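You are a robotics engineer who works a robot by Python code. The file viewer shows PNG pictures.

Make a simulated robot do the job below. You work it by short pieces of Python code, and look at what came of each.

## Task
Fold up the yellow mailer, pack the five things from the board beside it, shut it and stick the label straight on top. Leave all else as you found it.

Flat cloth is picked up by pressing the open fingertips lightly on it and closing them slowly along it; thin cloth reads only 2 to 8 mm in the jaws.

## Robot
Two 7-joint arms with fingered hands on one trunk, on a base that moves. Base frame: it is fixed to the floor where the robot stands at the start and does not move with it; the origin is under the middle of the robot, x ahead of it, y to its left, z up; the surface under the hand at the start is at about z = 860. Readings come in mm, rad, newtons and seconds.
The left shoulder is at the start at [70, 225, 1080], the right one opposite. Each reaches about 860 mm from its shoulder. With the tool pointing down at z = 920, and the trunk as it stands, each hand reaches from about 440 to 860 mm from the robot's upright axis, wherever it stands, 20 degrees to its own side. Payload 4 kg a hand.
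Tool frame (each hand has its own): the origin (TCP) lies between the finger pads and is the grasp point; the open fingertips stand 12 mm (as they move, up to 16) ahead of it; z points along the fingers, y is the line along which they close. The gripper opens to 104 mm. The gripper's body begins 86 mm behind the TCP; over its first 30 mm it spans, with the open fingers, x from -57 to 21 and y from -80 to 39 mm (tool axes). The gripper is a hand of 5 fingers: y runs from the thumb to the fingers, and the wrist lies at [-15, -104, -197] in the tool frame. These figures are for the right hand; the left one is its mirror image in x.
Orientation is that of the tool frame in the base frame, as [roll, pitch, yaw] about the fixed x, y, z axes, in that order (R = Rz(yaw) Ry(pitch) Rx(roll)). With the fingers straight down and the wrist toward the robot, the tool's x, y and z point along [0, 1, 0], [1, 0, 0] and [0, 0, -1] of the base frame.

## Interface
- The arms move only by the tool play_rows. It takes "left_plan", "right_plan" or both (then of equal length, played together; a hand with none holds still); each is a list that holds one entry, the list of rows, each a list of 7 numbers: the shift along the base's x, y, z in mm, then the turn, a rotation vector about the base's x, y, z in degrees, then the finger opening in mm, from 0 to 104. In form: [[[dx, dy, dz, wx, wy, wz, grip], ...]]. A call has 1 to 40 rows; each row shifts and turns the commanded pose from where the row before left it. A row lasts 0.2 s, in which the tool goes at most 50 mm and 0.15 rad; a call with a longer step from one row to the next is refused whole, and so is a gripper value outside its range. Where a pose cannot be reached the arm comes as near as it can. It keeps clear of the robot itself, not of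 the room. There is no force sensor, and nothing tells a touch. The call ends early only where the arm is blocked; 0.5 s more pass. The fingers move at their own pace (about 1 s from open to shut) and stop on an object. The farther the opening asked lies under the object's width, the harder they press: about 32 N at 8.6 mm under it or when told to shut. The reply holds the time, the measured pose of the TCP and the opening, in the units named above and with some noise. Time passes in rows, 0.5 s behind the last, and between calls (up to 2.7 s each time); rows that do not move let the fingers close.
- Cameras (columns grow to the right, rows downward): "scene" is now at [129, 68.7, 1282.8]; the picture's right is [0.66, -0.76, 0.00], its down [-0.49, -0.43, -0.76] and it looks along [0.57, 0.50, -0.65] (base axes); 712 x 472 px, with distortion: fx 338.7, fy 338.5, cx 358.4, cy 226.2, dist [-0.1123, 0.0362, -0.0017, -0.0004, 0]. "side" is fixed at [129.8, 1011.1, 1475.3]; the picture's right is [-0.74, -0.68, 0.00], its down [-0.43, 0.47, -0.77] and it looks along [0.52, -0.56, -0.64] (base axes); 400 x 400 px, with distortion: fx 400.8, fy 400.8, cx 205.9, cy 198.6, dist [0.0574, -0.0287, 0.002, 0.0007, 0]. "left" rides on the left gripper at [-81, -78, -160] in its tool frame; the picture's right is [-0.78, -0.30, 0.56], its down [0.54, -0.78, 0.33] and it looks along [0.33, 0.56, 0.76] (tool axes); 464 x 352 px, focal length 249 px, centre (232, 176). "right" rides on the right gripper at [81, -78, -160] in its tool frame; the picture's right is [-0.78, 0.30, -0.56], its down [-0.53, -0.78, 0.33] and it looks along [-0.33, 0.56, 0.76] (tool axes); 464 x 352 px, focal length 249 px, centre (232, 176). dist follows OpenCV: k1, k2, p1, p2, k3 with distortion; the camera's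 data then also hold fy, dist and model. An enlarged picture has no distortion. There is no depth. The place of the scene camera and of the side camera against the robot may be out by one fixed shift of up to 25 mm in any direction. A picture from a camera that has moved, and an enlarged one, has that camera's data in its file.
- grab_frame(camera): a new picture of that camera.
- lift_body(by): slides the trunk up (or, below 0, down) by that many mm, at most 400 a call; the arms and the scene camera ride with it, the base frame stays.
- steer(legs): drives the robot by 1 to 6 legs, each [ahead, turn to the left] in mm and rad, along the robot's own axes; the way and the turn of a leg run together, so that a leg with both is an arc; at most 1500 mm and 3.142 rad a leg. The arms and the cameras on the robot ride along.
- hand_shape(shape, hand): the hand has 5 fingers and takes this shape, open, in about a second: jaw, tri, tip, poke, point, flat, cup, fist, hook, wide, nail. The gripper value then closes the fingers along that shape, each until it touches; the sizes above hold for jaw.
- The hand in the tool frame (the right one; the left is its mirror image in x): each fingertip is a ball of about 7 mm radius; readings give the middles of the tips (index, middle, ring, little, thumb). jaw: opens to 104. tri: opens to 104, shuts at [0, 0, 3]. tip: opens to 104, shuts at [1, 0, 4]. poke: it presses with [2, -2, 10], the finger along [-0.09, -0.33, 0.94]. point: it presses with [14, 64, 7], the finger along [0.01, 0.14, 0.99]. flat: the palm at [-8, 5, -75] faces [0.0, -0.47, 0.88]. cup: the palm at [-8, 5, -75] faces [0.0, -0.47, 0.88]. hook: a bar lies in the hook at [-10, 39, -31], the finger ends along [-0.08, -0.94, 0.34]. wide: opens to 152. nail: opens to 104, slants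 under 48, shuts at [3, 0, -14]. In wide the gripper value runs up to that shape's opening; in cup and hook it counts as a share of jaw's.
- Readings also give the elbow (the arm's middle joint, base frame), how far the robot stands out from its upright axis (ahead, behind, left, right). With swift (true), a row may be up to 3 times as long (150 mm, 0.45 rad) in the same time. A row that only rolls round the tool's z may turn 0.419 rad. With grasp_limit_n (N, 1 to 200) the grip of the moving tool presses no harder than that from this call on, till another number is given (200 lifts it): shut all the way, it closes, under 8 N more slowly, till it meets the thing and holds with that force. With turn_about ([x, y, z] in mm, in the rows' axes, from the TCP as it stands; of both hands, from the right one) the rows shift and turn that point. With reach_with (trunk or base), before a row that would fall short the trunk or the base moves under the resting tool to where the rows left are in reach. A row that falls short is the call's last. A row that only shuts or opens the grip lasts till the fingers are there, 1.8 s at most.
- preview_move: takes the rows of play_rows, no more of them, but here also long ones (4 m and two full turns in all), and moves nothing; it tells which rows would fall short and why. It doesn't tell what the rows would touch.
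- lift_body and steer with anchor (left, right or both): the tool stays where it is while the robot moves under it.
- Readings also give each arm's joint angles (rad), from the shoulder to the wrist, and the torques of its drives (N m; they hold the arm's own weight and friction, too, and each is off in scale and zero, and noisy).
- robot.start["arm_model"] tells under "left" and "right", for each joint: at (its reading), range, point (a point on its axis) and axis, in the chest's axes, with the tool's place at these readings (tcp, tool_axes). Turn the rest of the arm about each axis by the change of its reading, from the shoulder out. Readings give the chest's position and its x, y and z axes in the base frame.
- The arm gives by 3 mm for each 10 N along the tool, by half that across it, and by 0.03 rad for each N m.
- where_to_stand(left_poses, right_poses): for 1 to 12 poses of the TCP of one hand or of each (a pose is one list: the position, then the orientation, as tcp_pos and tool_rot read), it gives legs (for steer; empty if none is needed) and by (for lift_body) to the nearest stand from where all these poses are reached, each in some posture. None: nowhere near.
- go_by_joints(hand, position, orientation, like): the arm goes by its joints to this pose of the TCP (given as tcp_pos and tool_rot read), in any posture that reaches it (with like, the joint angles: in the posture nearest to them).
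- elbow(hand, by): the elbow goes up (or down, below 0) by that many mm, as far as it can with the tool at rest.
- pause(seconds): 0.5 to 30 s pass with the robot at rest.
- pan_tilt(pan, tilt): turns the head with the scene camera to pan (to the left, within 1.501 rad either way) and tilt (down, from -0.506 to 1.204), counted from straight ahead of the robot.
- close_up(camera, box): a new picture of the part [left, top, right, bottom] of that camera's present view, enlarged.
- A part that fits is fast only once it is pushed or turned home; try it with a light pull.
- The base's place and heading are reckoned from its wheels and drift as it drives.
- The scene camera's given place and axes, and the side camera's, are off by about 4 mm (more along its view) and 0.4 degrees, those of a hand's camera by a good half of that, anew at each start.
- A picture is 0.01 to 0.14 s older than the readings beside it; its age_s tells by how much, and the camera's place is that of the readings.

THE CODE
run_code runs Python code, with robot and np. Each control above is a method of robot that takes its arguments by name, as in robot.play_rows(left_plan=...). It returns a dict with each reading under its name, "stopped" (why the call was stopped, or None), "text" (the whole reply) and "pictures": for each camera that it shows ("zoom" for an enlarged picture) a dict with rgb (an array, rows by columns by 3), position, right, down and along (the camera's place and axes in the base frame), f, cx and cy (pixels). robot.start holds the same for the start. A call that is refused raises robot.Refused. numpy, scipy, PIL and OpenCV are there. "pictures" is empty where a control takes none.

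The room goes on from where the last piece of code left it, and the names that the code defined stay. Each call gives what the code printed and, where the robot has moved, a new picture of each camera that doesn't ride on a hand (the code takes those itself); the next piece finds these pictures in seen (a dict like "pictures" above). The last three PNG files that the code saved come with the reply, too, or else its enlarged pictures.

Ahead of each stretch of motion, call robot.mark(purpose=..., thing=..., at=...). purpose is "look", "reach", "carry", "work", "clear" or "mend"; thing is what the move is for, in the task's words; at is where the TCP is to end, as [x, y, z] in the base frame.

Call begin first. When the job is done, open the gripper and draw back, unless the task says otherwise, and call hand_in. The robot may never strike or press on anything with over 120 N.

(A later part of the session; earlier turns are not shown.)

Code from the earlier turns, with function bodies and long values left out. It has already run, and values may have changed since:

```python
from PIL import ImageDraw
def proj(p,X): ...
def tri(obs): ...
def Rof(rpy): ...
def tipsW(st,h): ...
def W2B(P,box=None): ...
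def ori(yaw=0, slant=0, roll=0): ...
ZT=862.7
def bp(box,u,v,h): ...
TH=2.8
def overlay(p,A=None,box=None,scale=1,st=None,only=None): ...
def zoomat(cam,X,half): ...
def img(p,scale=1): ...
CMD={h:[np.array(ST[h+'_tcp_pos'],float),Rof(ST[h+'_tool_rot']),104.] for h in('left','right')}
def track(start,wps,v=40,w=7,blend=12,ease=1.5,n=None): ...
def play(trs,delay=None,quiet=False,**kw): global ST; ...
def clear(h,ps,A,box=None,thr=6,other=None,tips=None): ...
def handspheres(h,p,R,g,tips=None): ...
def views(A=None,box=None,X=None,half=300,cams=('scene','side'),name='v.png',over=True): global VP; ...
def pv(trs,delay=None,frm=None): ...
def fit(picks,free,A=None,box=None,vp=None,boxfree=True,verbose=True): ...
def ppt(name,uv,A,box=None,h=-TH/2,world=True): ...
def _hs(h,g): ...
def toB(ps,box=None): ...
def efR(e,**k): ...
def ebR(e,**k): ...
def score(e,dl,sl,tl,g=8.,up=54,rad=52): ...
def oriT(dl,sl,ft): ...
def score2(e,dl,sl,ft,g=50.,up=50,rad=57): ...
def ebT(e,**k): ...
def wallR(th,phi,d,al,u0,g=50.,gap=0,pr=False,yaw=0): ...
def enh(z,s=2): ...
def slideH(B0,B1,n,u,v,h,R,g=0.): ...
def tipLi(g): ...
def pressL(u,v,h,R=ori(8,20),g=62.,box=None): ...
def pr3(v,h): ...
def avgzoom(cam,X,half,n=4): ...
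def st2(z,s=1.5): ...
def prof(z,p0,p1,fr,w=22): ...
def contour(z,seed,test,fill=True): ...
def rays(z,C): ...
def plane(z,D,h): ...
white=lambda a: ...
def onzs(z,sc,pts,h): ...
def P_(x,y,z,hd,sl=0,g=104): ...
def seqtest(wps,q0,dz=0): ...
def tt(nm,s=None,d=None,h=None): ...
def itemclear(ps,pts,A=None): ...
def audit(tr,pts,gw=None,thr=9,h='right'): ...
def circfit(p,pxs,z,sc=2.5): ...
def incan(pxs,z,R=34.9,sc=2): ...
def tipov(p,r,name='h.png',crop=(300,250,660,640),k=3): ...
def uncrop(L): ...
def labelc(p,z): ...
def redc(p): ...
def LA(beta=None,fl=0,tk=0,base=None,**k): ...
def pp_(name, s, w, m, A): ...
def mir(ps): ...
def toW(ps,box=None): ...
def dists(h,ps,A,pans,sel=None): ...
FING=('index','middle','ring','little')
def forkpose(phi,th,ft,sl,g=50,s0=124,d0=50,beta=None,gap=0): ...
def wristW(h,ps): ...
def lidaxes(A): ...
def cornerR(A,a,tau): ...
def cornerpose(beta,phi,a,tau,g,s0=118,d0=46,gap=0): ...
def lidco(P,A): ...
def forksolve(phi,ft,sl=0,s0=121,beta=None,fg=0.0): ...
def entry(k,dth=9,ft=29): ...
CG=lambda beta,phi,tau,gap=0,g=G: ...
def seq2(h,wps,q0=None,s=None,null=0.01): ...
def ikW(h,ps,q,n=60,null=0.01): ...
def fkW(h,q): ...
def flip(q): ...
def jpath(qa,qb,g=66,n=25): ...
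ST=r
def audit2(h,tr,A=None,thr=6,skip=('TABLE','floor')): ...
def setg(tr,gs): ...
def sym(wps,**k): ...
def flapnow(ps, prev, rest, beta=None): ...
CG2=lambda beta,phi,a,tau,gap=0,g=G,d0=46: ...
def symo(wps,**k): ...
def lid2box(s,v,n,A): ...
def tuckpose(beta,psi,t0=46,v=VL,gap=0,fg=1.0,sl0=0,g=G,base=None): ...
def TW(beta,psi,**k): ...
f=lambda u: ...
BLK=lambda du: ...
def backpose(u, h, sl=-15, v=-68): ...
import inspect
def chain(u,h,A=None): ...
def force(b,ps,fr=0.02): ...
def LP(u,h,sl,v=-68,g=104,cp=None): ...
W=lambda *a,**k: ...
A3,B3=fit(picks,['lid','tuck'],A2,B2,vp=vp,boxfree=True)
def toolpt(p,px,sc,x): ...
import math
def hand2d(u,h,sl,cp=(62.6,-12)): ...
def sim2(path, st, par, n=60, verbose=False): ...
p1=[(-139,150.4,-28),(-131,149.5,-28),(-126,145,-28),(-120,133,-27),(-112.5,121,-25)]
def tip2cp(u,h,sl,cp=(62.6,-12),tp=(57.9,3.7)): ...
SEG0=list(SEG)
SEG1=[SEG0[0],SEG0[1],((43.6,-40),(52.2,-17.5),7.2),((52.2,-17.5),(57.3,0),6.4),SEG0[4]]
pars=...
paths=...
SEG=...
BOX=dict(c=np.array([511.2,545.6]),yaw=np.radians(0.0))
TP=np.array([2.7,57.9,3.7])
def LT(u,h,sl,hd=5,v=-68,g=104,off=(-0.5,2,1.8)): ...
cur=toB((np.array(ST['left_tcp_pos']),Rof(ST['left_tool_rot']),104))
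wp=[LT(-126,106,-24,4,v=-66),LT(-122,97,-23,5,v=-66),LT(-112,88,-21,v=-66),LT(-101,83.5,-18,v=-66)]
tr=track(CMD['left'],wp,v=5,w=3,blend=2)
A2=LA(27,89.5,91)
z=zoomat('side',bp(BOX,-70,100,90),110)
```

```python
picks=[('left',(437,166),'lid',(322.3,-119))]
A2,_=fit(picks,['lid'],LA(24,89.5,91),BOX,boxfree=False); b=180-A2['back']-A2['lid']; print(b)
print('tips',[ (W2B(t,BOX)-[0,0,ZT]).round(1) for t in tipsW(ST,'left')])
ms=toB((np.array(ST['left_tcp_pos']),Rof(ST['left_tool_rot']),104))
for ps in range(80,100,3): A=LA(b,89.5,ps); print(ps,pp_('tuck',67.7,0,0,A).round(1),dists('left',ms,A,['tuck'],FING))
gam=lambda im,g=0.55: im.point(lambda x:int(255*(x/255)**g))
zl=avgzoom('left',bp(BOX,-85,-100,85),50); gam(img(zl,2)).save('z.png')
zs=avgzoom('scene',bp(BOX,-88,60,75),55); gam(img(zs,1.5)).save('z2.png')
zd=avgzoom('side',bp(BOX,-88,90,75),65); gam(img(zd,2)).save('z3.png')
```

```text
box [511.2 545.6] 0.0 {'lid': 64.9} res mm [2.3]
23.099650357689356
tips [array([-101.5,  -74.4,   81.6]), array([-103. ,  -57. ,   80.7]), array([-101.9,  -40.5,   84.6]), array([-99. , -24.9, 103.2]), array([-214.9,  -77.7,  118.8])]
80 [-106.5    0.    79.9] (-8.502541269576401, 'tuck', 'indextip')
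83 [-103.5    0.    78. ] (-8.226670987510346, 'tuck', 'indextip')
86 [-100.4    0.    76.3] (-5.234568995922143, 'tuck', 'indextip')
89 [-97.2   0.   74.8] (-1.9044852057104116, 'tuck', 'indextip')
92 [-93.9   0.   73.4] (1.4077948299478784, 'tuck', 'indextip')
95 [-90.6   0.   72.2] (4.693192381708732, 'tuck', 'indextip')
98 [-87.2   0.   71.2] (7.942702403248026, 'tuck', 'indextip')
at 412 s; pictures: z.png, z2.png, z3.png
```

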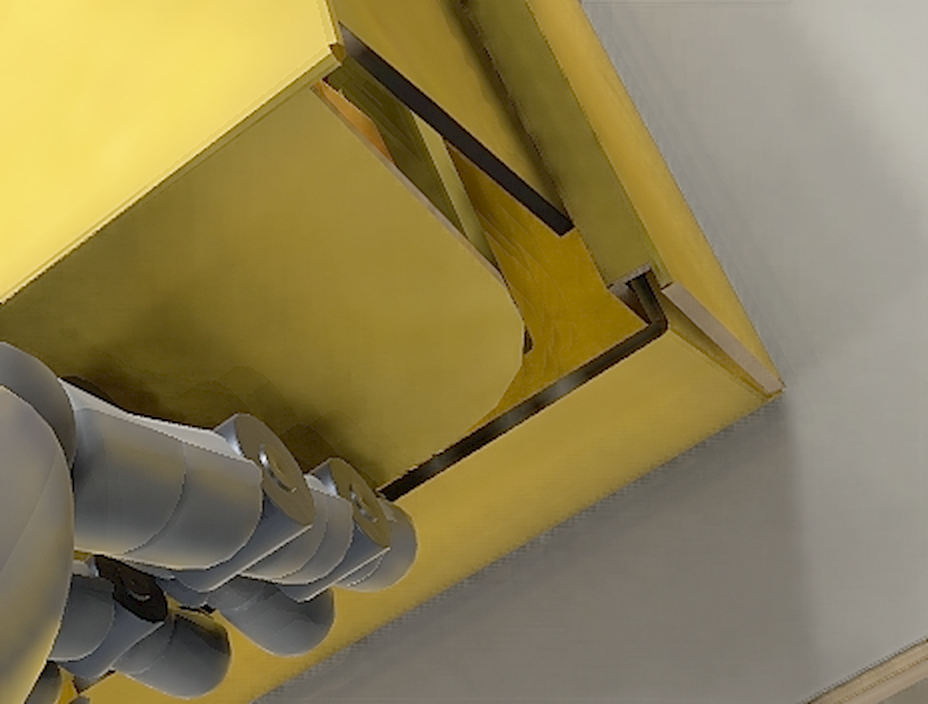

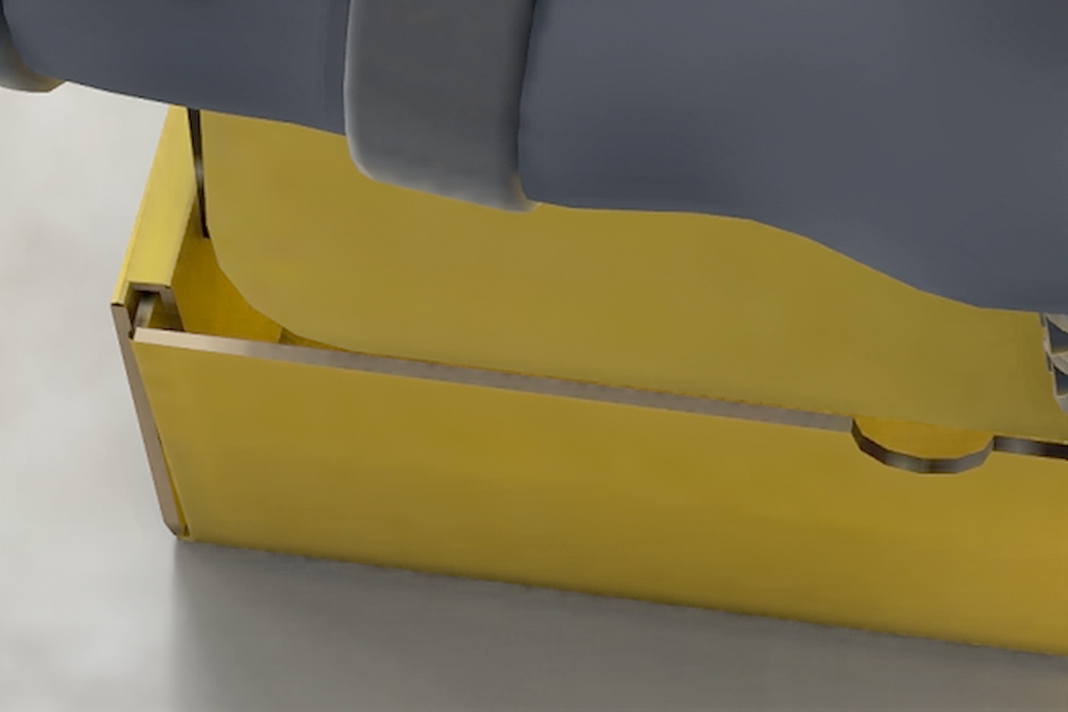

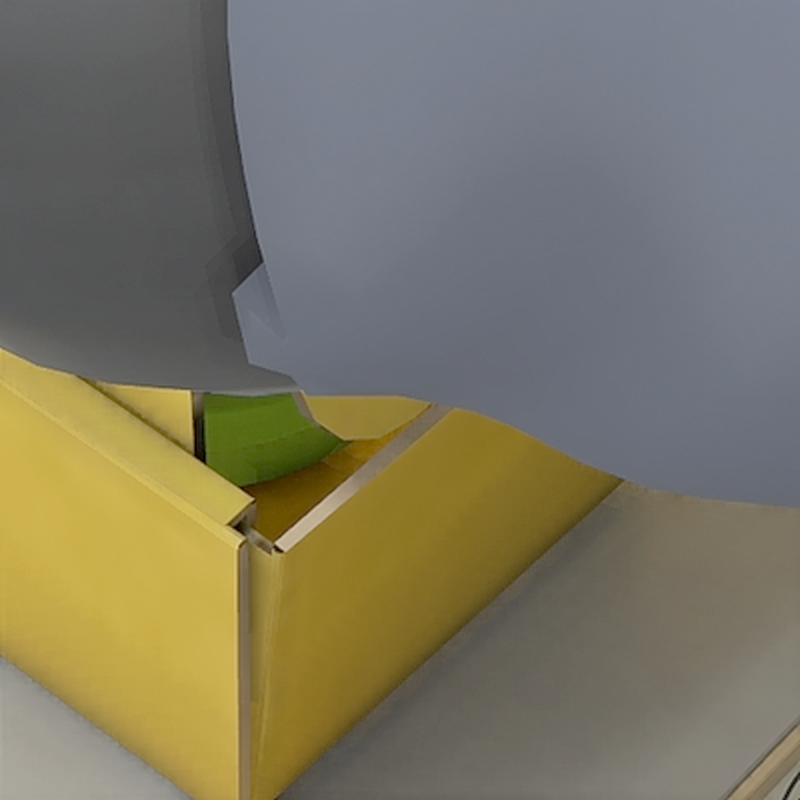

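```python
def tb(*obs):
    r=tri([(p,np.array(px)/sc) for p,px,sc in obs]); X=r[0] if isinstance(r,tuple) else r
    return (W2B(X,BOX)-[0,0,ZT]).round(1), (r[1] if isinstance(r,tuple) else None)
print('t45',tb((zs,(250,305),1.5),(zd,(347,441),2)))
print('t67',tb((zs,(294,333),1.5),(zd,(385,437),2)))
print('t22',tb((zs,(218,268),1.5),(zd,(315,421),2)))
print('wall',tb((zs,(135,343),1.5),(zd,(281,553),2)))
print('side corner',tb((zs,(112,304),1.5),(zd,(238,543),2)))
print('bottom',tb((zs,(180,540),1.5),(zd,(243,812),2)))
```

```text
t45 (array([-88.1, 105.5,  79.7]), [0.3064371327325981, 0.3064371327325392])
t67 (array([-90.1,  98.4,  76.2]), [0.33462052219241634, 0.3346205221926978])
t22 (array([-85.8, 110.4,  86.2]), [0.08754137443948196, 0.08754137443947906])
wall (array([-91.3, 124.3,  70.4]), [0.3158983374972237, 0.3158983374973036])
side corner (array([-86.2, 128.9,  72.9]), [0.27732417697392775, 0.2773241769738257])
bottom (array([-85.9, 126.7,   0.5]), [0.9772530523221288, 0.9772530523221619])
at 412 s; pictures: none, as the robot has not moved
```

```python
vp={'l':(zl,2),'s':(zs,1.5),'d':(zd,2),'L':VP['left']}
pk=[('l',(781,391),'floor',(-85.8,-130),-TH),('l',(660,287),'outR',(-85.8,-202.5),-TH),('l',(666,333),'front',(-157.6,-126),-TH),('l',(335,47),'lid',(322.3,-119),-TH),('l',(567,233),'flR',(293.3,-181.4)),
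 ('l',(500,277),'tuck',(368,-113),-TH),('l',(521,322),'tuck',(376.4,-111.3),-TH),('l',(522,362),'tuck',(383.6,-106.6),-TH),('l',(497,405),'tuck',(388.3,-99.4),-TH),('l',(312,90),'tuck',(324,-113),-TH),('L',(126,243),'outL',(85.8,202.5),-TH)]
A4,B4=fit(pk,['lid','tuck','front'],LA(23,89.5,93),BOX,vp=vp)
print(180-A4['back']-A4['lid'],'edge',pp_('tuck',67.7,0,0,A4).round(1),'wall top',ppt('front',(-157.6,0),A4,world=False).round(1))
print('tips',[ (W2B(t,B4)-[0,0,ZT]).round(1) for t in tipsW(ST,'left')])
ms=toB((np.array(ST['left_tcp_pos']),Rof(ST['left_tool_rot']),104),B4)
for n in FING: print(n,dists('left',ms,A4,['tuck'],(n,)))
gam(overlay(zl,A4,B4,2,ST,only=['tuck','lid','front','flR','outR'])).save('z.png')
gam(overlay(zs,A4,B4,1.5,ST,only=['tuck','lid','front','flL','outL'])).save('z2.png')
```

```text
box [510.1  547.85] 0.24 {'lid': 64.7, 'tuck': 98.1, 'front': 84.9} res mm [1.08 1.4  0.19 0.81 0.94 1.34 0.14 0.51 0.73 0.89 0.99]
23.271985231050806 edge [-87.1   0.   71.7] wall top [-90.8   0.   71.6]
tips [array([-100.8,  -76.3,   81.6]), array([-102.1,  -58.8,   80.7]), array([-101. ,  -42.4,   84.6]), array([-98. , -26.7, 103.2]), array([-214.1,  -79. ,  118.8])]
index (7.21059859245354, 'tuck', 'indextip')
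middle (8.53197152523399, 'tuck', 'middletip')
ring (8.935336275646728, 'tuck', 'ringtip')
little (11.945670464458875, 'tuck', 'littletip')
at 412 s; pictures: z.png, z2.png
```

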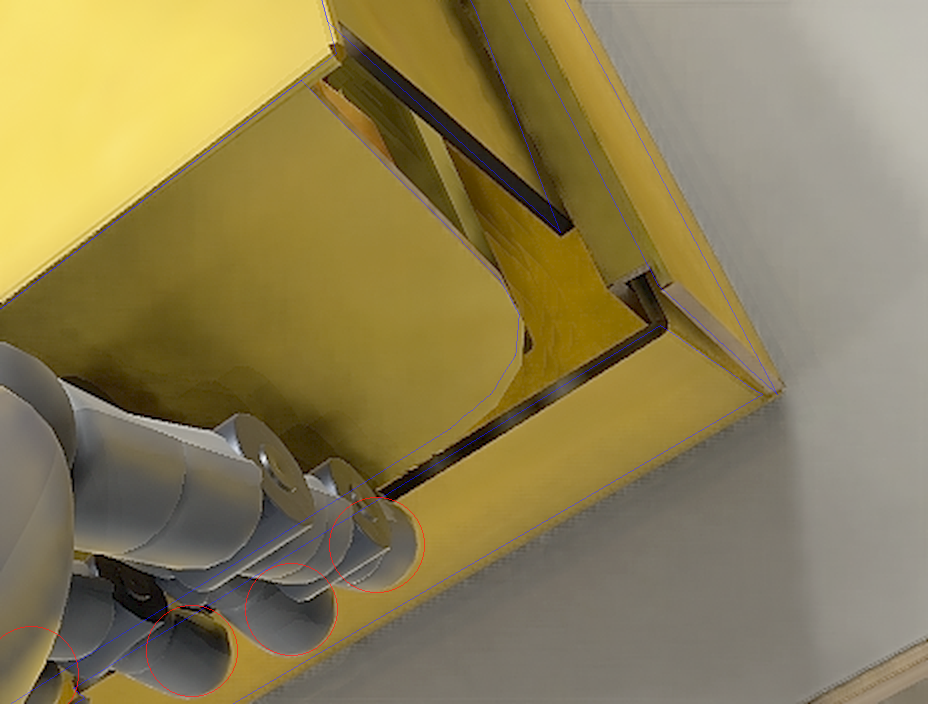

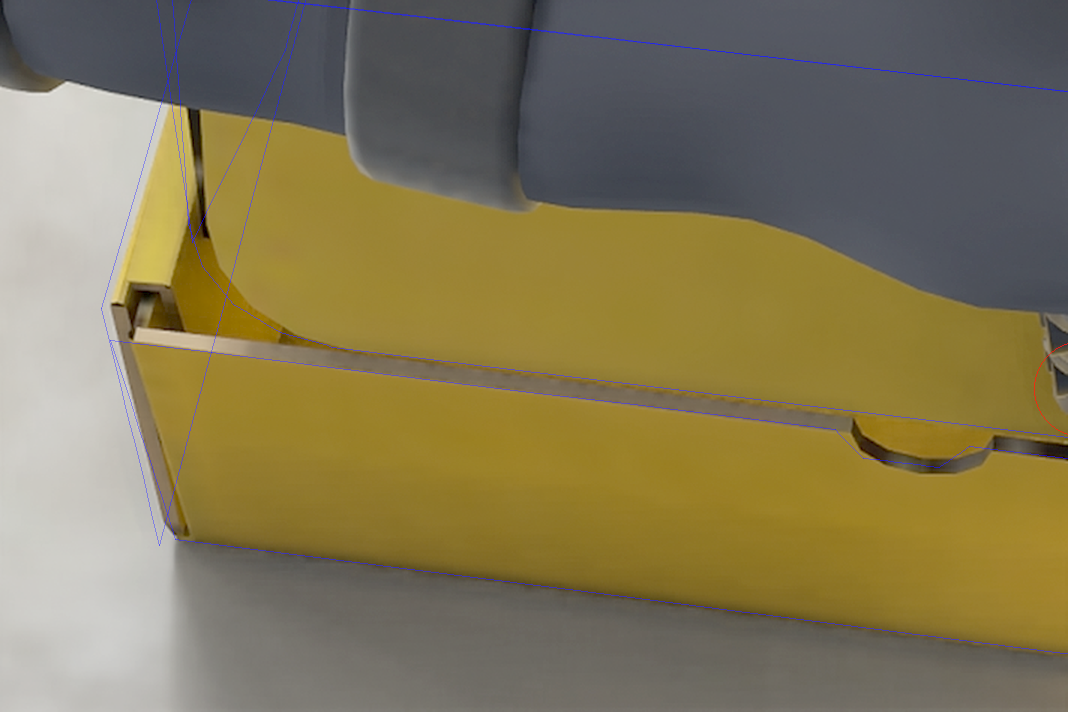

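```python
BOX=dict(B4); ANG=dict(A4); o=(-2.3,2.4,-0.2)
cur=toB((np.array(ST['left_tcp_pos']),Rof(ST['left_tool_rot']),104)); print(cur[0]+cur[1]@TP); v0=float((cur[0]+cur[1]@TP)[1])
wp=[LT(-95,85,-17,3,v=v0,off=o),LT(-84,85,-16,2,v=v0,off=o),LT(-79.5,80,-15,2,v=v0,off=o),LT(-79.5,63,-13,2,v=v0,off=o)]
tr=track(CMD['left'],wp,v=5,w=3,blend=1.5)
for ps in tr:
    q=toB((ps[0]+o,ps[1],104)); print((q[0]+q[1]@TP).round(1),dists('left',q,ANG,['front']))
robot.mark(purpose='work',thing='guide the tuck flap into the mailer',at=[float(x) for x in wp[-1][0]])
if pv({'left':tr}): play({'left':tr})
A2=LA(22,89.5,110)
views(A=A2,X=bp(BOX,-70,0,100),half=115,cams=('left',))
zl=avgzoom('left',bp(BOX,-80,-90,85),65); gam(img(zl,2)).save('z.png')
zd=avgzoom('side',bp(BOX,-70,70,75),100); gam(img(zd,2)).save('z3.png')
```

```text
[-102.37  -67.56   81.63]
[-100.5  -67.5   82.3] (4.626882475542837, 'front', 'indextip')
[-96.4 -67.5  84.2] (4.512436290137819, 'front', 'middletip')
[-91.6 -67.6  85. ] (4.192987566058855, 'front', 'middletip')
[-86.7 -67.6  85. ] (5.020976228807603, 'front', 'middletip')
[-82.8 -67.6  83.6] (5.754498258153868, 'front', 'middletip')
[-80.2 -67.6  80.5] (5.5106514588593765, 'front', 'middletip')
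[-79.5 -67.6  76.6] (4.25591503010555, 'front', 'middletip')
[-79.5 -67.6  72.3] (3.508399143183947, 'front', 'middletip')
[-79.5 -67.6  68.2] (3.1455858773825476, 'front', 'middletip')
[-79.5 -67.6  64.4] (2.810461543431355, 'front', 'middletip')
[-79.5 -67.6  63. ] (2.6878235825135715, 'front', 'middletip')
11 rows; every row is in reach left 
t 414.3 stopped: None base [-39.2, 498.3, 0.075] chest z 1302.3
left [379.9, 474.7, 944.7] [-2.922, 0.004, 1.605] grip 104.0 jaw 
   q [1.297, 0.192, -1.749, 1.841, 0.822, -1.473, 1.714] tau [16.05, 0.37, 9.18, -0.04, -0.84, 0.0, -0.02] elbow [318.0, 794.1, 1208.2]
right [613.4, 478.1, 933.6] [2.874, 0.034, 2.869] grip 33.0 jaw 
   q [0.89, 0.354, -0.827, 1.005, 1.552, -0.974, -1.077] tau [14.1, -0.1, 1.34, 4.9, 0.91, -1.06, 0.38] elbow [301.3, 197.5, 1113.1]
left off [2.16 2.   2.17] [-0.21 -0.43 -0.28] tips [[-6.1, 58.8, 3.5], [11.1, 59.7, 3.8], [27.7, 60.2, -0.2], [43.0, 58.5, -19.3], [0.1, -60.4, 2.5]]
right off [ 3.53 -0.48  3.67] [-0.18  0.03  0.23] tips
at 414 s; pictures: scene, side, left_v.png, z.png, z3.png
```

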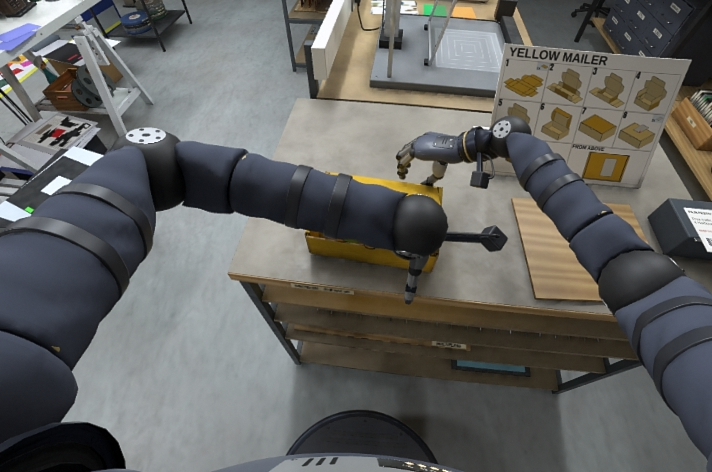

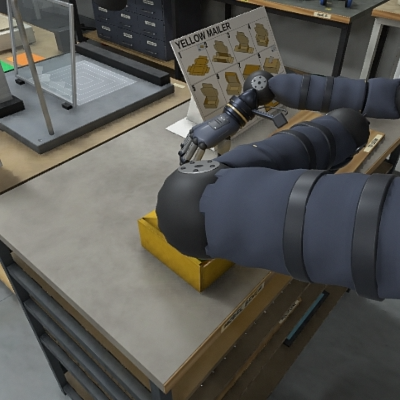

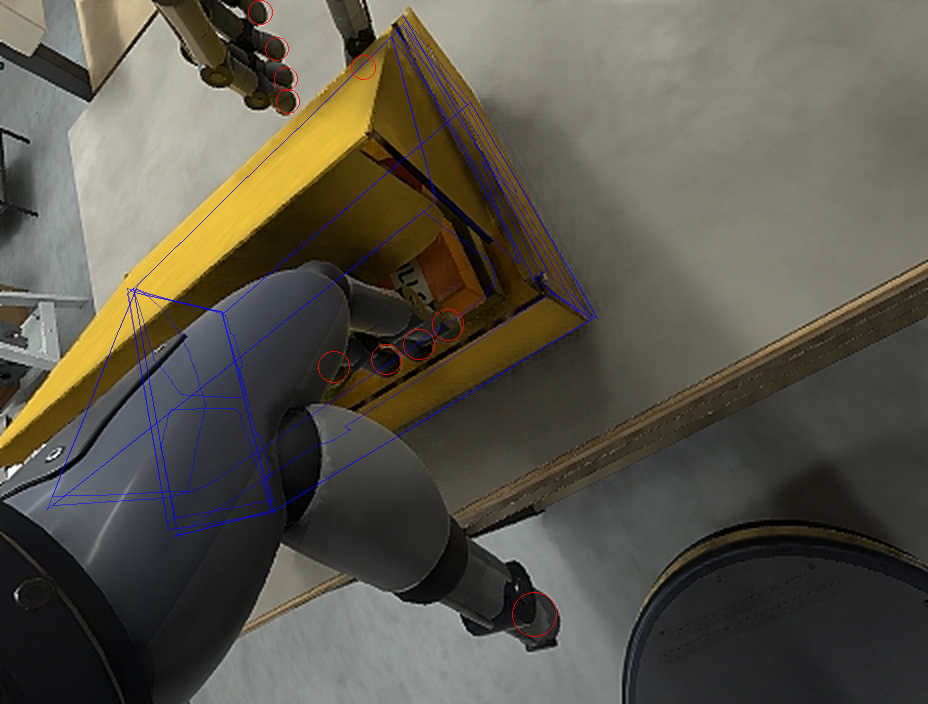

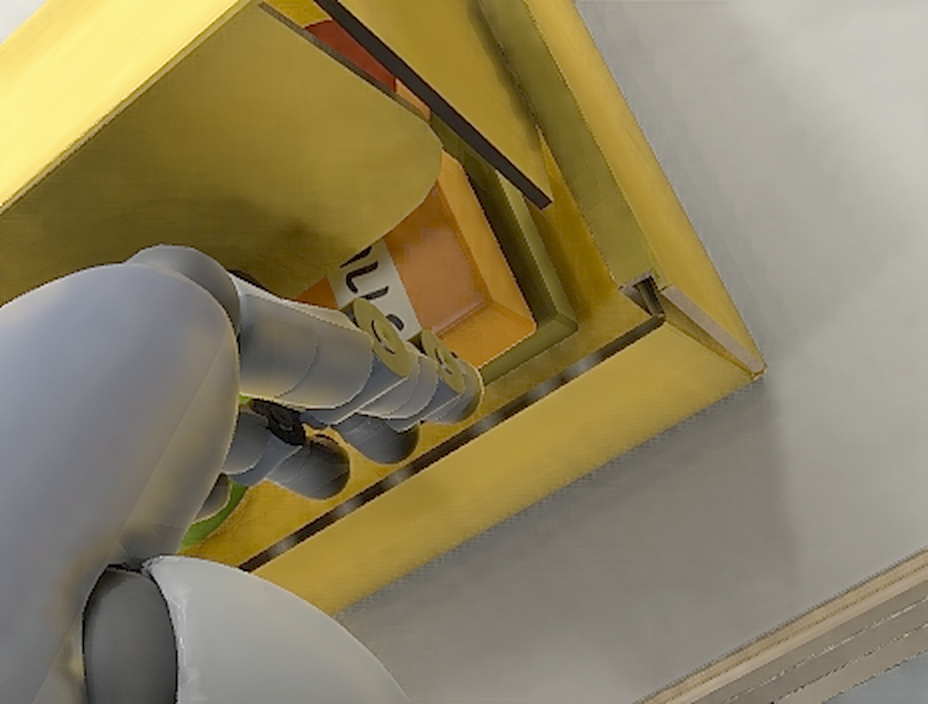

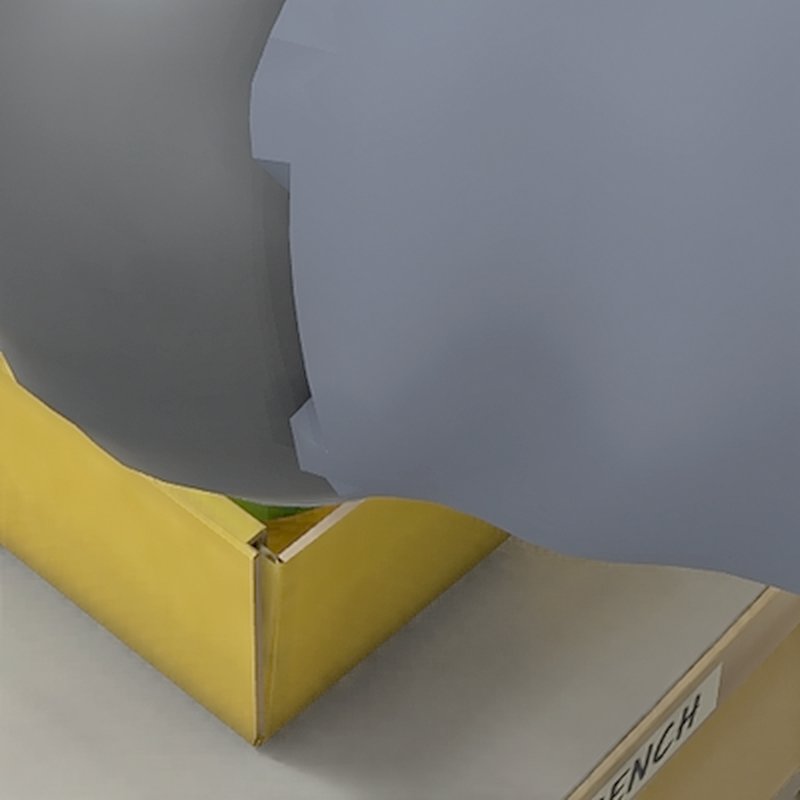

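```python
vp={'l':(zl,2),'d':(zd,2),'L':VP['left']}
pk=[('l',(764,375),'floor',(-85.8,-130),-TH),('l',(665,290),'outR',(-85.8,-202.5),-TH),('l',(662,320),'front',(-157.6,-126),-TH),('L',(368,133),'lid',(322.3,-119),-TH),('l',(545,206),'flR',(293.3,-181.4)),
 ('l',(441,150),'tuck',(376.4,-111.3),-TH),('l',(437,180),'tuck',(383.6,-106.6),-TH),('l',(259,5),'tuck',(324,-113),-TH),('L',(126,276),'outL',(85.8,202.5),-TH),('L',(408,9),'outR',(85.8,-202.5),-TH),('d',(258,745),'floor',(-85.8,130),-TH),('d',(252,556),'outL',(-85.8,202.5),-TH)]
A4,B4=fit(pk,['lid','tuck'],LA(33,89.5,112),BOX,vp=vp)
print(180-A4['back']-A4['lid'],'crease',pp_('tuck',0,0,0,A4).round(1),'edge',pp_('tuck',67.7,0,0,A4).round(1),'wall top',ppt('front',(-157.6,0),A4,world=False).round(1))
print('tips',[ (W2B(t,B4)-[0,0,ZT]).round(1) for t in tipsW(ST,'left')])
print('R tips',[ (W2B(t,B4)-[0,0,ZT]).round(1) for t in tipsW(ST,'right')], ST['right_fingertips'])
ms=toB((np.array(ST['left_tcp_pos']),Rof(ST['left_tool_rot']),104),B4)
for n in FING+('palm',): print(n,dists('left',ms,A4,['tuck','lid'],(n,)),dists('left',ms,A4,['front'],(n,)))
views(A=A4,box=B4,X=bp(BOX,0,0,70),half=150,cams=('scene','left','right'))
```

```text
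box [516.08 548.27] -1.79 {'lid': 56.9, 'tuck': 126.2} res mm [1.76 1.3  0.97 1.14 0.84 0.52 1.13 0.94 0.04 0.11 4.5  2.35]
31.094123835606382 crease [-59.1   0.  157. ] edge [-53.1   0.   89.6] wall top [-90.8   0.   71.6]
tips [array([-76.9, -80.2,  65.8]), array([-77.2, -63. ,  65.2]), array([-77. , -46.3,  69. ]), array([-75.5, -30.8,  87.9]), array([-193.2,  -81.5,   92.7])]
R tips [array([ 98.8, -42.9,  72.8]), array([114.3, -47. ,  73.3]), array([132. , -51.1,  78.3]), array([146.2, -56.1,  90.7]), array([ 93.1, -90.3,  60.1])] [[6.4, 23.1, 4.1], [-9.7, 22.8, 4.1], [-28.0, 24.2, -0.1], [-43.4, 25.9, -11.9], [1.0, -26.0, 4.0]]
index (15.59801469318987, 'tuck', 'index') (5.034462093159275, 'front', 'indextip')
middle (12.669386662069204, 'tuck', 'middle') (3.7711278218042263, 'front', 'middletip')
ring (16.10686886446815, 'tuck', 'ring') (4.686986932877588, 'front', 'ringtip')
little (13.99130479996477, 'tuck', 'little') (12.994193739028969, 'front', 'littletip')
palm (17.35011108808223, 'tuck', 'palm') (72.41502750207346, 'front', 'palm')
at 414 s; pictures: scene_v.png, left_v.png, right_v.png
```

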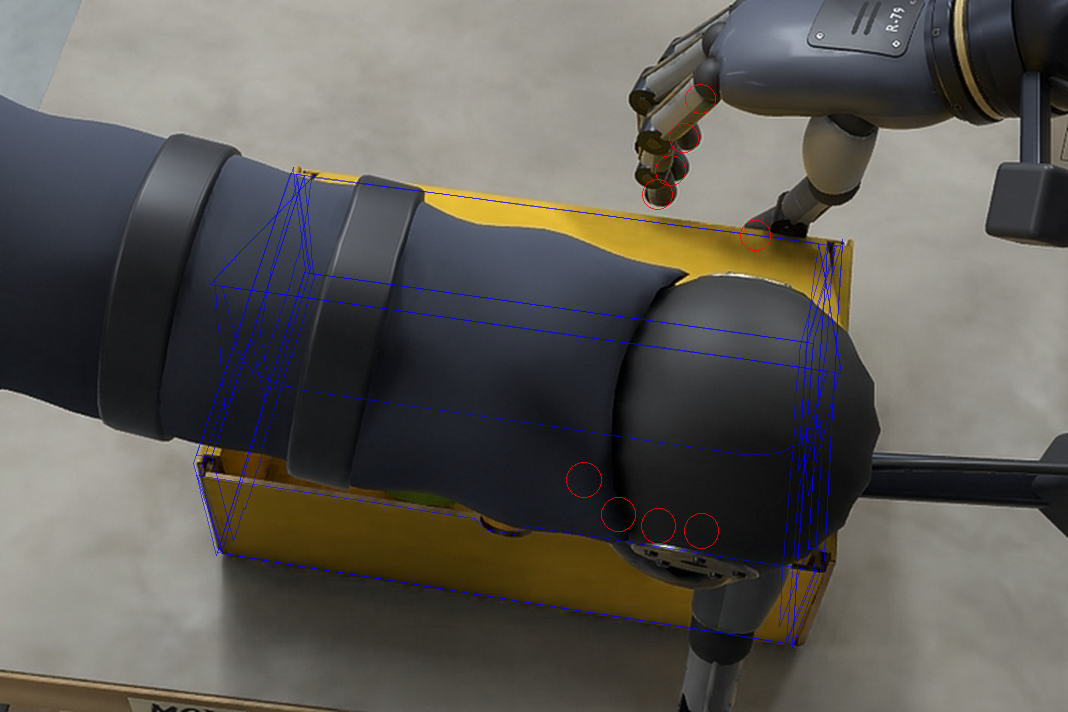

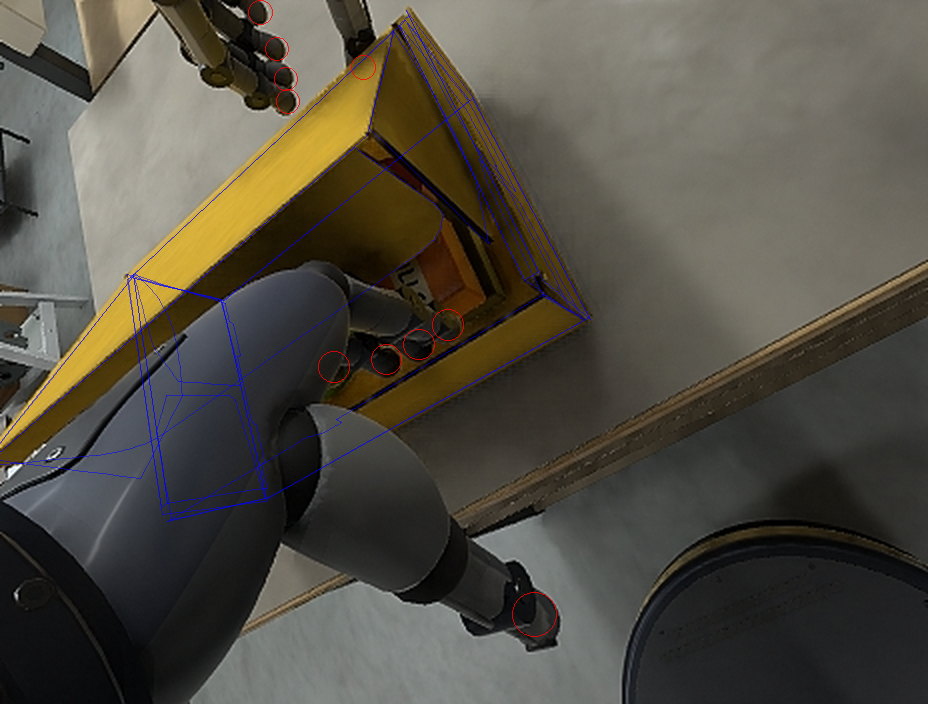

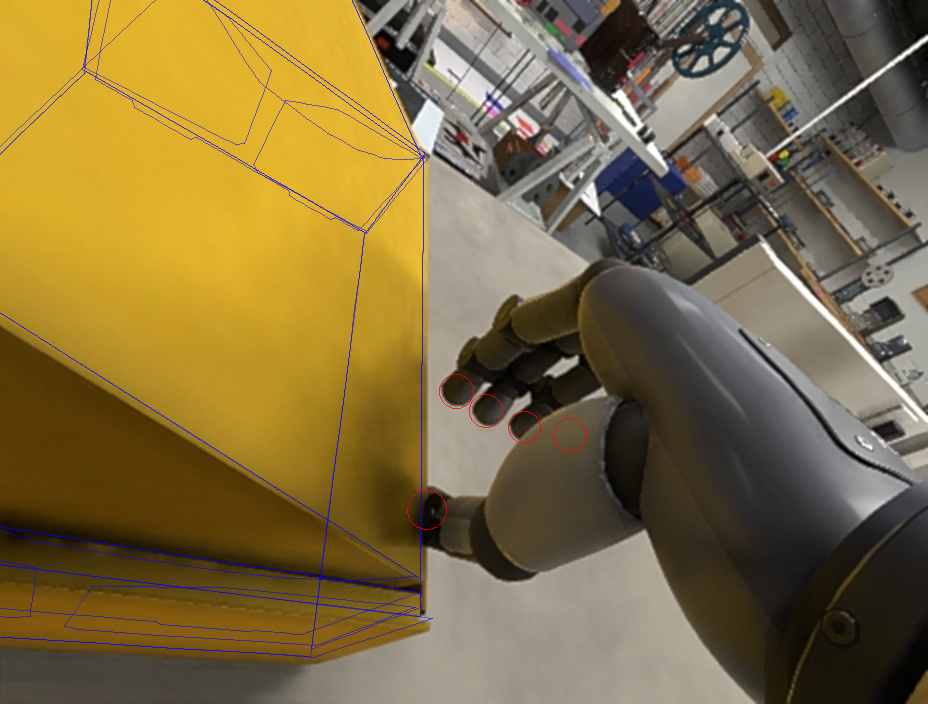

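```python
src=inspect.getsource(_hs)
src=src.replace("pip=np.array([m[0],I(35,45,45)+dy,I(-34,-37,-39)+dz]); dip=t+[0,I(13,5,-5.5),I(-13,-17,-19)]",
 "k={'middle':1,'ring':0.4}.get(n,0); pip=np.array([m[0],I(35,45,45)+dy+k*I(2,7,13),I(-34,-37,-39)+dz-3*k]); dip=t+[0,I(13,5,-5.5)+k*I(2,6,12.5),I(-13,-17,-19)]")
exec(src); _hs_src=src
BOX=dict(B4); ANG=LA(30.3,89.5,125,A4)
msL=toB((np.array(ST['left_tcp_pos']),Rof(ST['left_tool_rot']),104)); print(dists('left',msL,ANG,['tuck','lid']), msL[0]+msL[1]@TP, np.degrees(np.arctan2(msL[1][1,1],msL[1][0,1])))
def LB(u,h,sl,hd=3.5,v=-71.5,g=104): R=ori(hd,sl); return (np.array([u,v,h])-R@TP,R,g)
def psi_of(ps,b):
    f=lambda p: dists('left',ps,LA(b,89.5,p),['tuck'],FING)[0]
    p=135
    while f(p)>0 and p>60: p-=1
    return p
for b,u,h,sl in[(30.3,-77,65.5,-12.6),(27,-80,67,0),(24,-81,71,12),(21,-84,78,21),(18,-92,85,25),(14,-108,92,25)]:
    ps=LB(u,h,sl); p=psi_of(ps,b); A=LA(b,89.5,p); print(b,p,pp_('tuck',67.7,0,0,A).round(),dists('left',ps,A,['tuck']),dists('left',ps,A,['lid'])[0].__round__(1),dists('left',ps,A,['front']))
```

```text
(-2.2343448421369327, 'tuck', 'middle') [-78.41 -71.5   65.77] 3.693681891321533
30.3 129 [-50.   0.  88.] (-0.5972302151455331, 'tuck', 'middle') 11.2 (5.187760493016503, 'front', 'middletip')
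27 118 [-64.   0.  79.] (-0.74630349782759, 'tuck', 'middle') 18.9 (2.165268715962683, 'front', 'indextip')
24 114 [-69.   0.  71.] (-0.5056634621402942, 'tuck', 'middle') 18.0 (1.3476281450337462, 'front', 'indextip')
21 108 [-75.   0.  63.] (-0.5632999881369223, 'tuck', 'indextip') 16.1 (1.3980508652585328, 'front', 'middletip')
18 97 [-88.   0.  56.] (-0.07043224491489575, 'tuck', 'indextip') 15.4 (5.00952695165018, 'front', 'middletip')
14 62 [-123.    0.   62.] (-0.12184383519320185, 'tuck', 'indextip') 21.7 (17.69049679455888, 'front', 'indextip')
at 414 s; pictures: none, as the robot has not moved
```

```python
hs_=inspect.getsource(handspheres).replace("pip=np.array([m[0],I(35,45,45)+dy,I(-34,-37,-39)+dz]); dip=t+[0,I(13,5,-5.5),I(-13,-17,-19)]",
 "k={'middle':1,'ring':0.4}.get(n,0); pip=np.array([m[0],I(35,45,45)+dy+k*I(2,7,13),I(-34,-37,-39)+dz-3*k]); dip=t+[0,I(13,5,-5.5)+k*I(2,6,12.5),I(-13,-17,-19)]"); exec(hs_)
from scipy.optimize import brentq
def RL(b,s,gap=0,hd=84,sl=2,v=-35,g=33,ft=0):
    A=LA(b,89.5,110); R=oriT(hd,sl,ft); T=_hs('right',g)[3][0]
    mk=lambda m:(pp_('lid',s,v,m,A)-R@T,R,g)
    m=brentq(lambda m: dists('right',mk(m),A,['lid'])[0]-gap+0.7,7.5,60); return mk(m)
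curR=toB(CMD['right']); print(curR[0])
r0=RL(30.3,100,5); print(r0[0],dists('right',r0,ANG,['lid']))
wR=[toW((curR[0]+[7,0,12],curR[1],33)),toW((np.array([88,-62,112.]),ori(78,10),33)),toW((r0[0]+[18,0,10],r0[1],33)),toW(r0)]
trR=track(CMD['right'],wR,v=22,w=5,blend=6)
for ps in trR: print(toB(ps)[0].round(),dists('right',toB(ps),ANG,['lid','back']),clear('right',ps,ANG,thr=-5,other=CMD['left']))
pv({'right':trR})
for b,u,h,sl in[(30.3,-78.4,65.8,-12.6),(27,-80,67,0),(24,-81,71,12),(21,-84,78,21),(18,-92,85,25),(14,-108,92,25)]:
    print(b,clear('right',toW(RL(b,100)),LA(b,89.5,110),thr=2,other=toW(LB(u,h,sl))))
```

```text
[ 95.92 -66.72  67.23]
[  5.82 -59.11 137.24] (4.299999999999988, 'lid', 'thumbtip')
[ 99. -67.  73.] (0.17360640095684232, 'lid', 'thumbtip') 
[ 99. -65.  88.] (4.965383238344991, 'back', 'thumbtip') 
[ 91. -63. 106.] (15.272169952158269, 'lid', 'thumbtip') 
[ 77. -62. 118.] (20.197850424472303, 'lid', 'thumbtip') 
[ 60. -61. 127.] (20.773054063482963, 'lid', 'thumbtip') 
[ 44. -60. 136.] (21.336546616056033, 'lid', 'thumbtip') 
[ 27. -59. 145.] (20.98875299653141, 'lid', 'thumbtip') 
[ 11. -59. 140.] (9.79510301474036, 'lid', 'thumbtip') 
[  6. -59. 137.] (4.300000000000013, 'lid', 'thumbtip') 
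9 rows; every row is in reach right 
30.3 lid/thumbtip:-0.7 lid/indextip:0.3
27 lid/thumbtip:-0.7 lid/indextip:0.4
24 lid/thumbtip:-0.7 lid/indextip:0.5
21 lid/thumbtip:-0.7 lid/indextip:0.6
18 lid/thumbtip:-0.7 lid/indextip:0.6
14 lid/thumbtip:-0.7 lid/indextip:0.7
at 414 s; pictures: scene, side
```

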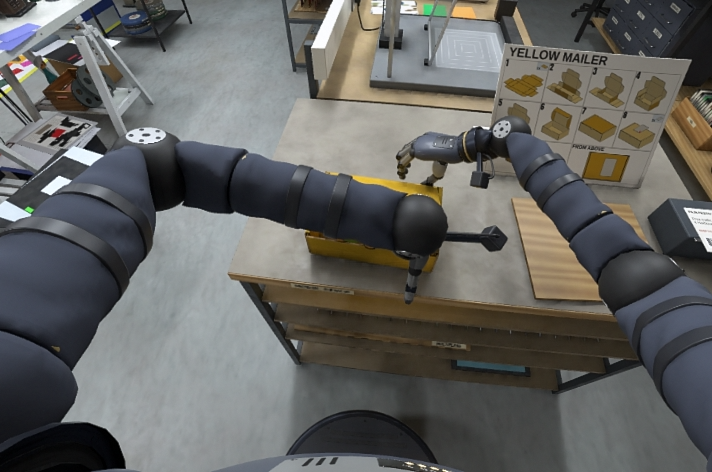

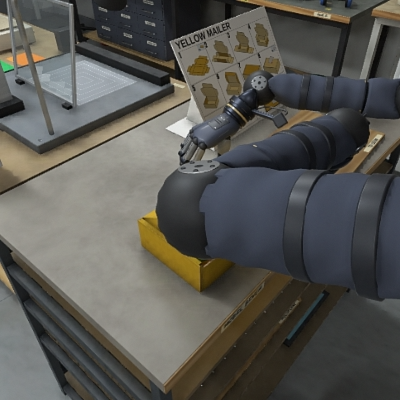

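```python
wR[0]=toW((curR[0]+[10,0,12],curR[1],33)); wR[1]=toW((np.array([94,-62,114.]),ori(78,10),33))
trR=track(CMD['right'],wR,v=22,w=5,blend=6)
robot.mark(purpose='reach',thing='lid of the mailer',at=[float(x) for x in wR[-1][0]])
play({'right':trR})
views(A=ANG,X=bp(BOX,0,0,70),half=150,cams=('scene','left','right'))
```

```text
t 416.6 stopped: None base [-39.1, 498.3, 0.075] chest z 1302.3
left [380.2, 474.8, 944.8] [-2.92, 0.006, 1.606] grip 101.1 jaw 
   q [1.297, 0.192, -1.749, 1.84, 0.824, -1.471, 1.712] tau [15.65, -0.92, 9.17, 0.69, -0.62, -0.07, 0.04] elbow [318.0, 794.1, 1208.2]
right [518.8, 487.8, 1002.4] [3.108, 0.006, 3.004] grip 34.5 jaw 
   q [0.963, 0.483, -0.953, 1.484, 1.381, -1.22, -0.62] tau [17.53, 0.54, 4.78, 3.49, 0.59, 0.26, 0.02] elbow [302.3, 161.1, 1139.3]
left off [2.46 2.1  2.27] [-0.33 -0.32 -0.22] tips 
right off [-1.26 -1.2   2.46] [-0.12 -0.33 -0.1 ] tips [[6.4, 23.1, 4.1], [-9.7, 22.8, 4.1], [-28.0, 24.2, -0.1], [-43.4, 25.9, -11.9], [-1.5, -25.3, 3.6]]
at 417 s; pictures: scene, side, scene_v.png, left_v.png, right_v.png
```

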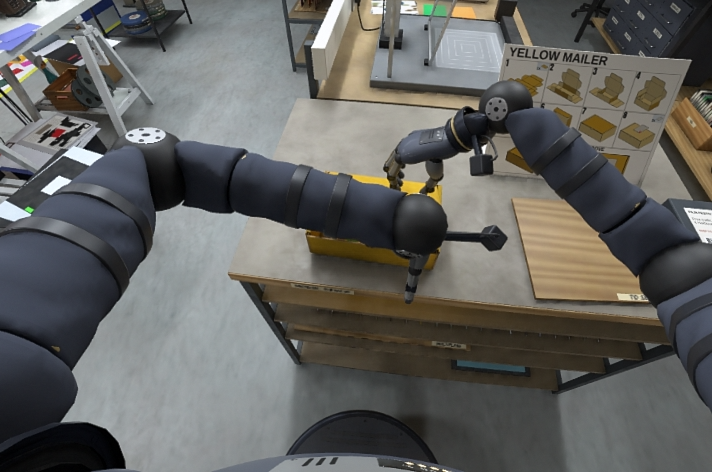

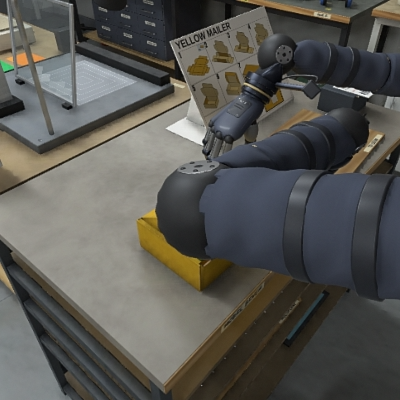

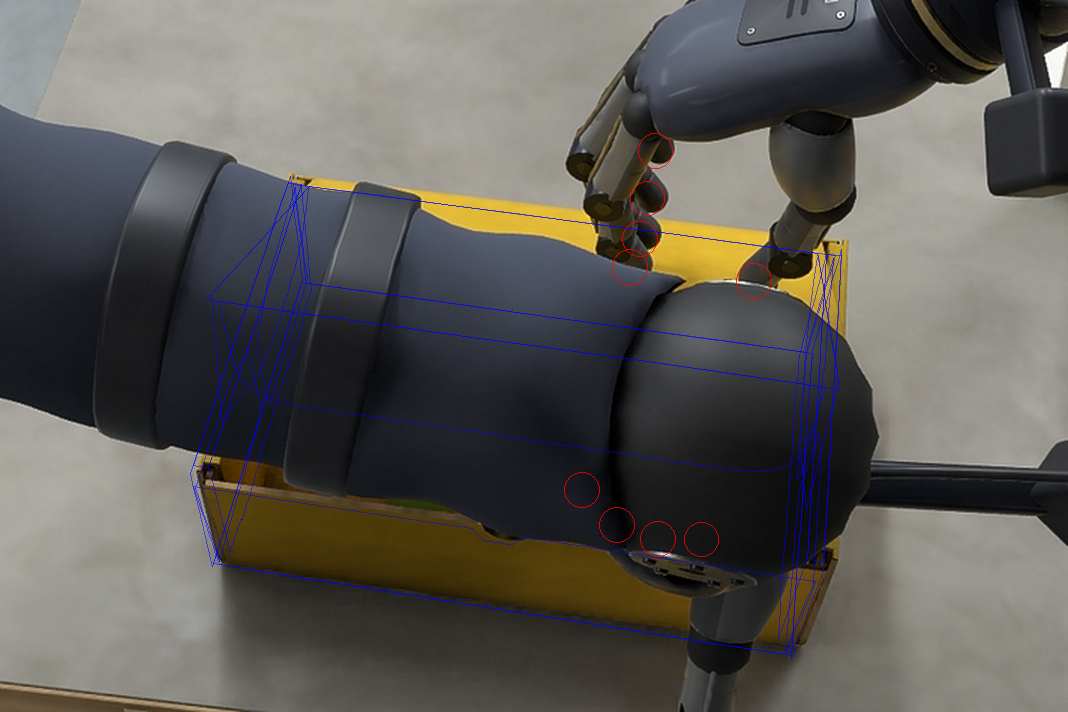

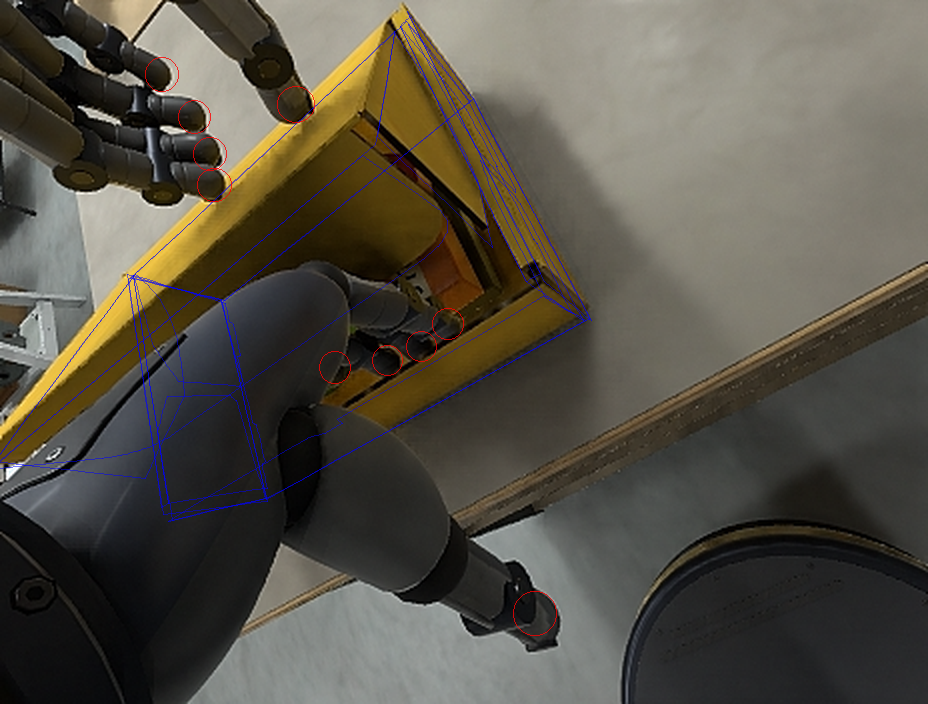

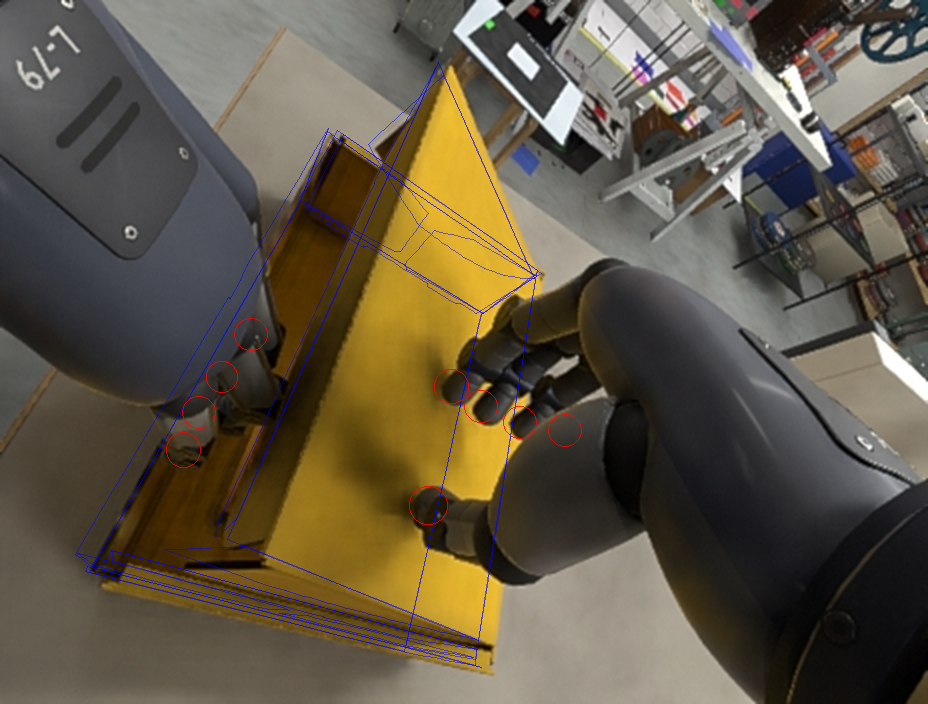

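```python
pk=[('left',(588,310),'floor',(-85.8,-130),-TH),('left',(541,288),'front',(-157.6,-126),-TH),('left',(360,112),'lid',(322.3,-119),-TH),('left',(485,228),'flR',(293.3,-181.4)),('left',(403,4),'outR',(85.8,-202.5),-TH),('left',(126,276),'outL',(85.8,202.5),-TH),
 ('left',(441,222),'tuck',(376.4,-111.3),-TH),('right',(265,563),'lid',(322.3,-119),-TH),('right',(447,65),'lid',(322.3,119),-TH),('right',(492,672),'outR',(85.8,-202.5),-TH),('right',(101,586),'outR',(-85.8,-202.5),-TH),('right',(544,275),'outL',(85.8,202.5),-TH),('right',(186,565),'flR',(293.3,-181.4)),
 ('scene',(221,563),'floor',(-85.8,130),-TH),('scene',(797,645),'floor',(-85.8,-130),-TH),('scene',(849,241),'outR',(85.8,-202.5),-TH),('scene',(292,177),'outL',(85.8,202.5),-TH)]
A4,B4=fit(pk,['lid','tuck'],LA(32,89.5,122),BOX)
print(180-A4['back']-A4['lid'],'crease',pp_('tuck',0,0,0,A4).round(1),'edge',pp_('tuck',67.7,0,0,A4).round(1))
print('tips',[ (W2B(t,B4)-[0,0,ZT]).round(1) for t in tipsW(ST,'left')])
print('R tips',lidco([W2B(t,B4)-[0,0,ZT] for t in tipsW(ST,'right')],A4))
zr=avgzoom('right',bp(B4,-65,-55,95),55); o=overlay(zr,A4,B4,2,ST,only=['tuck','lid','front']); d=ImageDraw.Draw(o,'RGBA')
N,C,r=handspheres('left',np.array(ST['left_tcp_pos']),Rof(ST['left_tool_rot']),104)
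for n,c,rr in zip(N,C,r):
    if n.startswith(FING): u,v=proj(zr,c)[0]*2; d.ellipse([u-2,v-2,u+2,v+2],fill=(0,255,0,255))
gam(o,0.7).save('z.png')
```

```text
box [520.62 547.42] -0.98 {'lid': 56.4, 'tuck': 116.2} res mm [2.5  2.4  1.44 0.4  0.98 1.95 3.27 1.17 2.3  0.11 1.58 1.46 2.25 2.29 1.88 2.33 3.18]
31.565856496114165 crease [-58.4   0.  158.2] edge [-64.8   0.   90.8]
tips [array([-82. , -78.7,  67. ]), array([-83.3, -61.5,  64.7]), array([-81.9, -44.3,  68.9]), array([-80.2, -28.8,  87.8]), array([-198.6,  -77.9,   92.9])]
R tips [[107.  -35.8   9.7]
 [ 93.5 -38.1  18.1]
 [ 80.1 -39.   31.4]
 [ 73.3 -39.6  49.6]
 [104.7 -84.8   9.9]]
at 417 s; pictures: z.png
```

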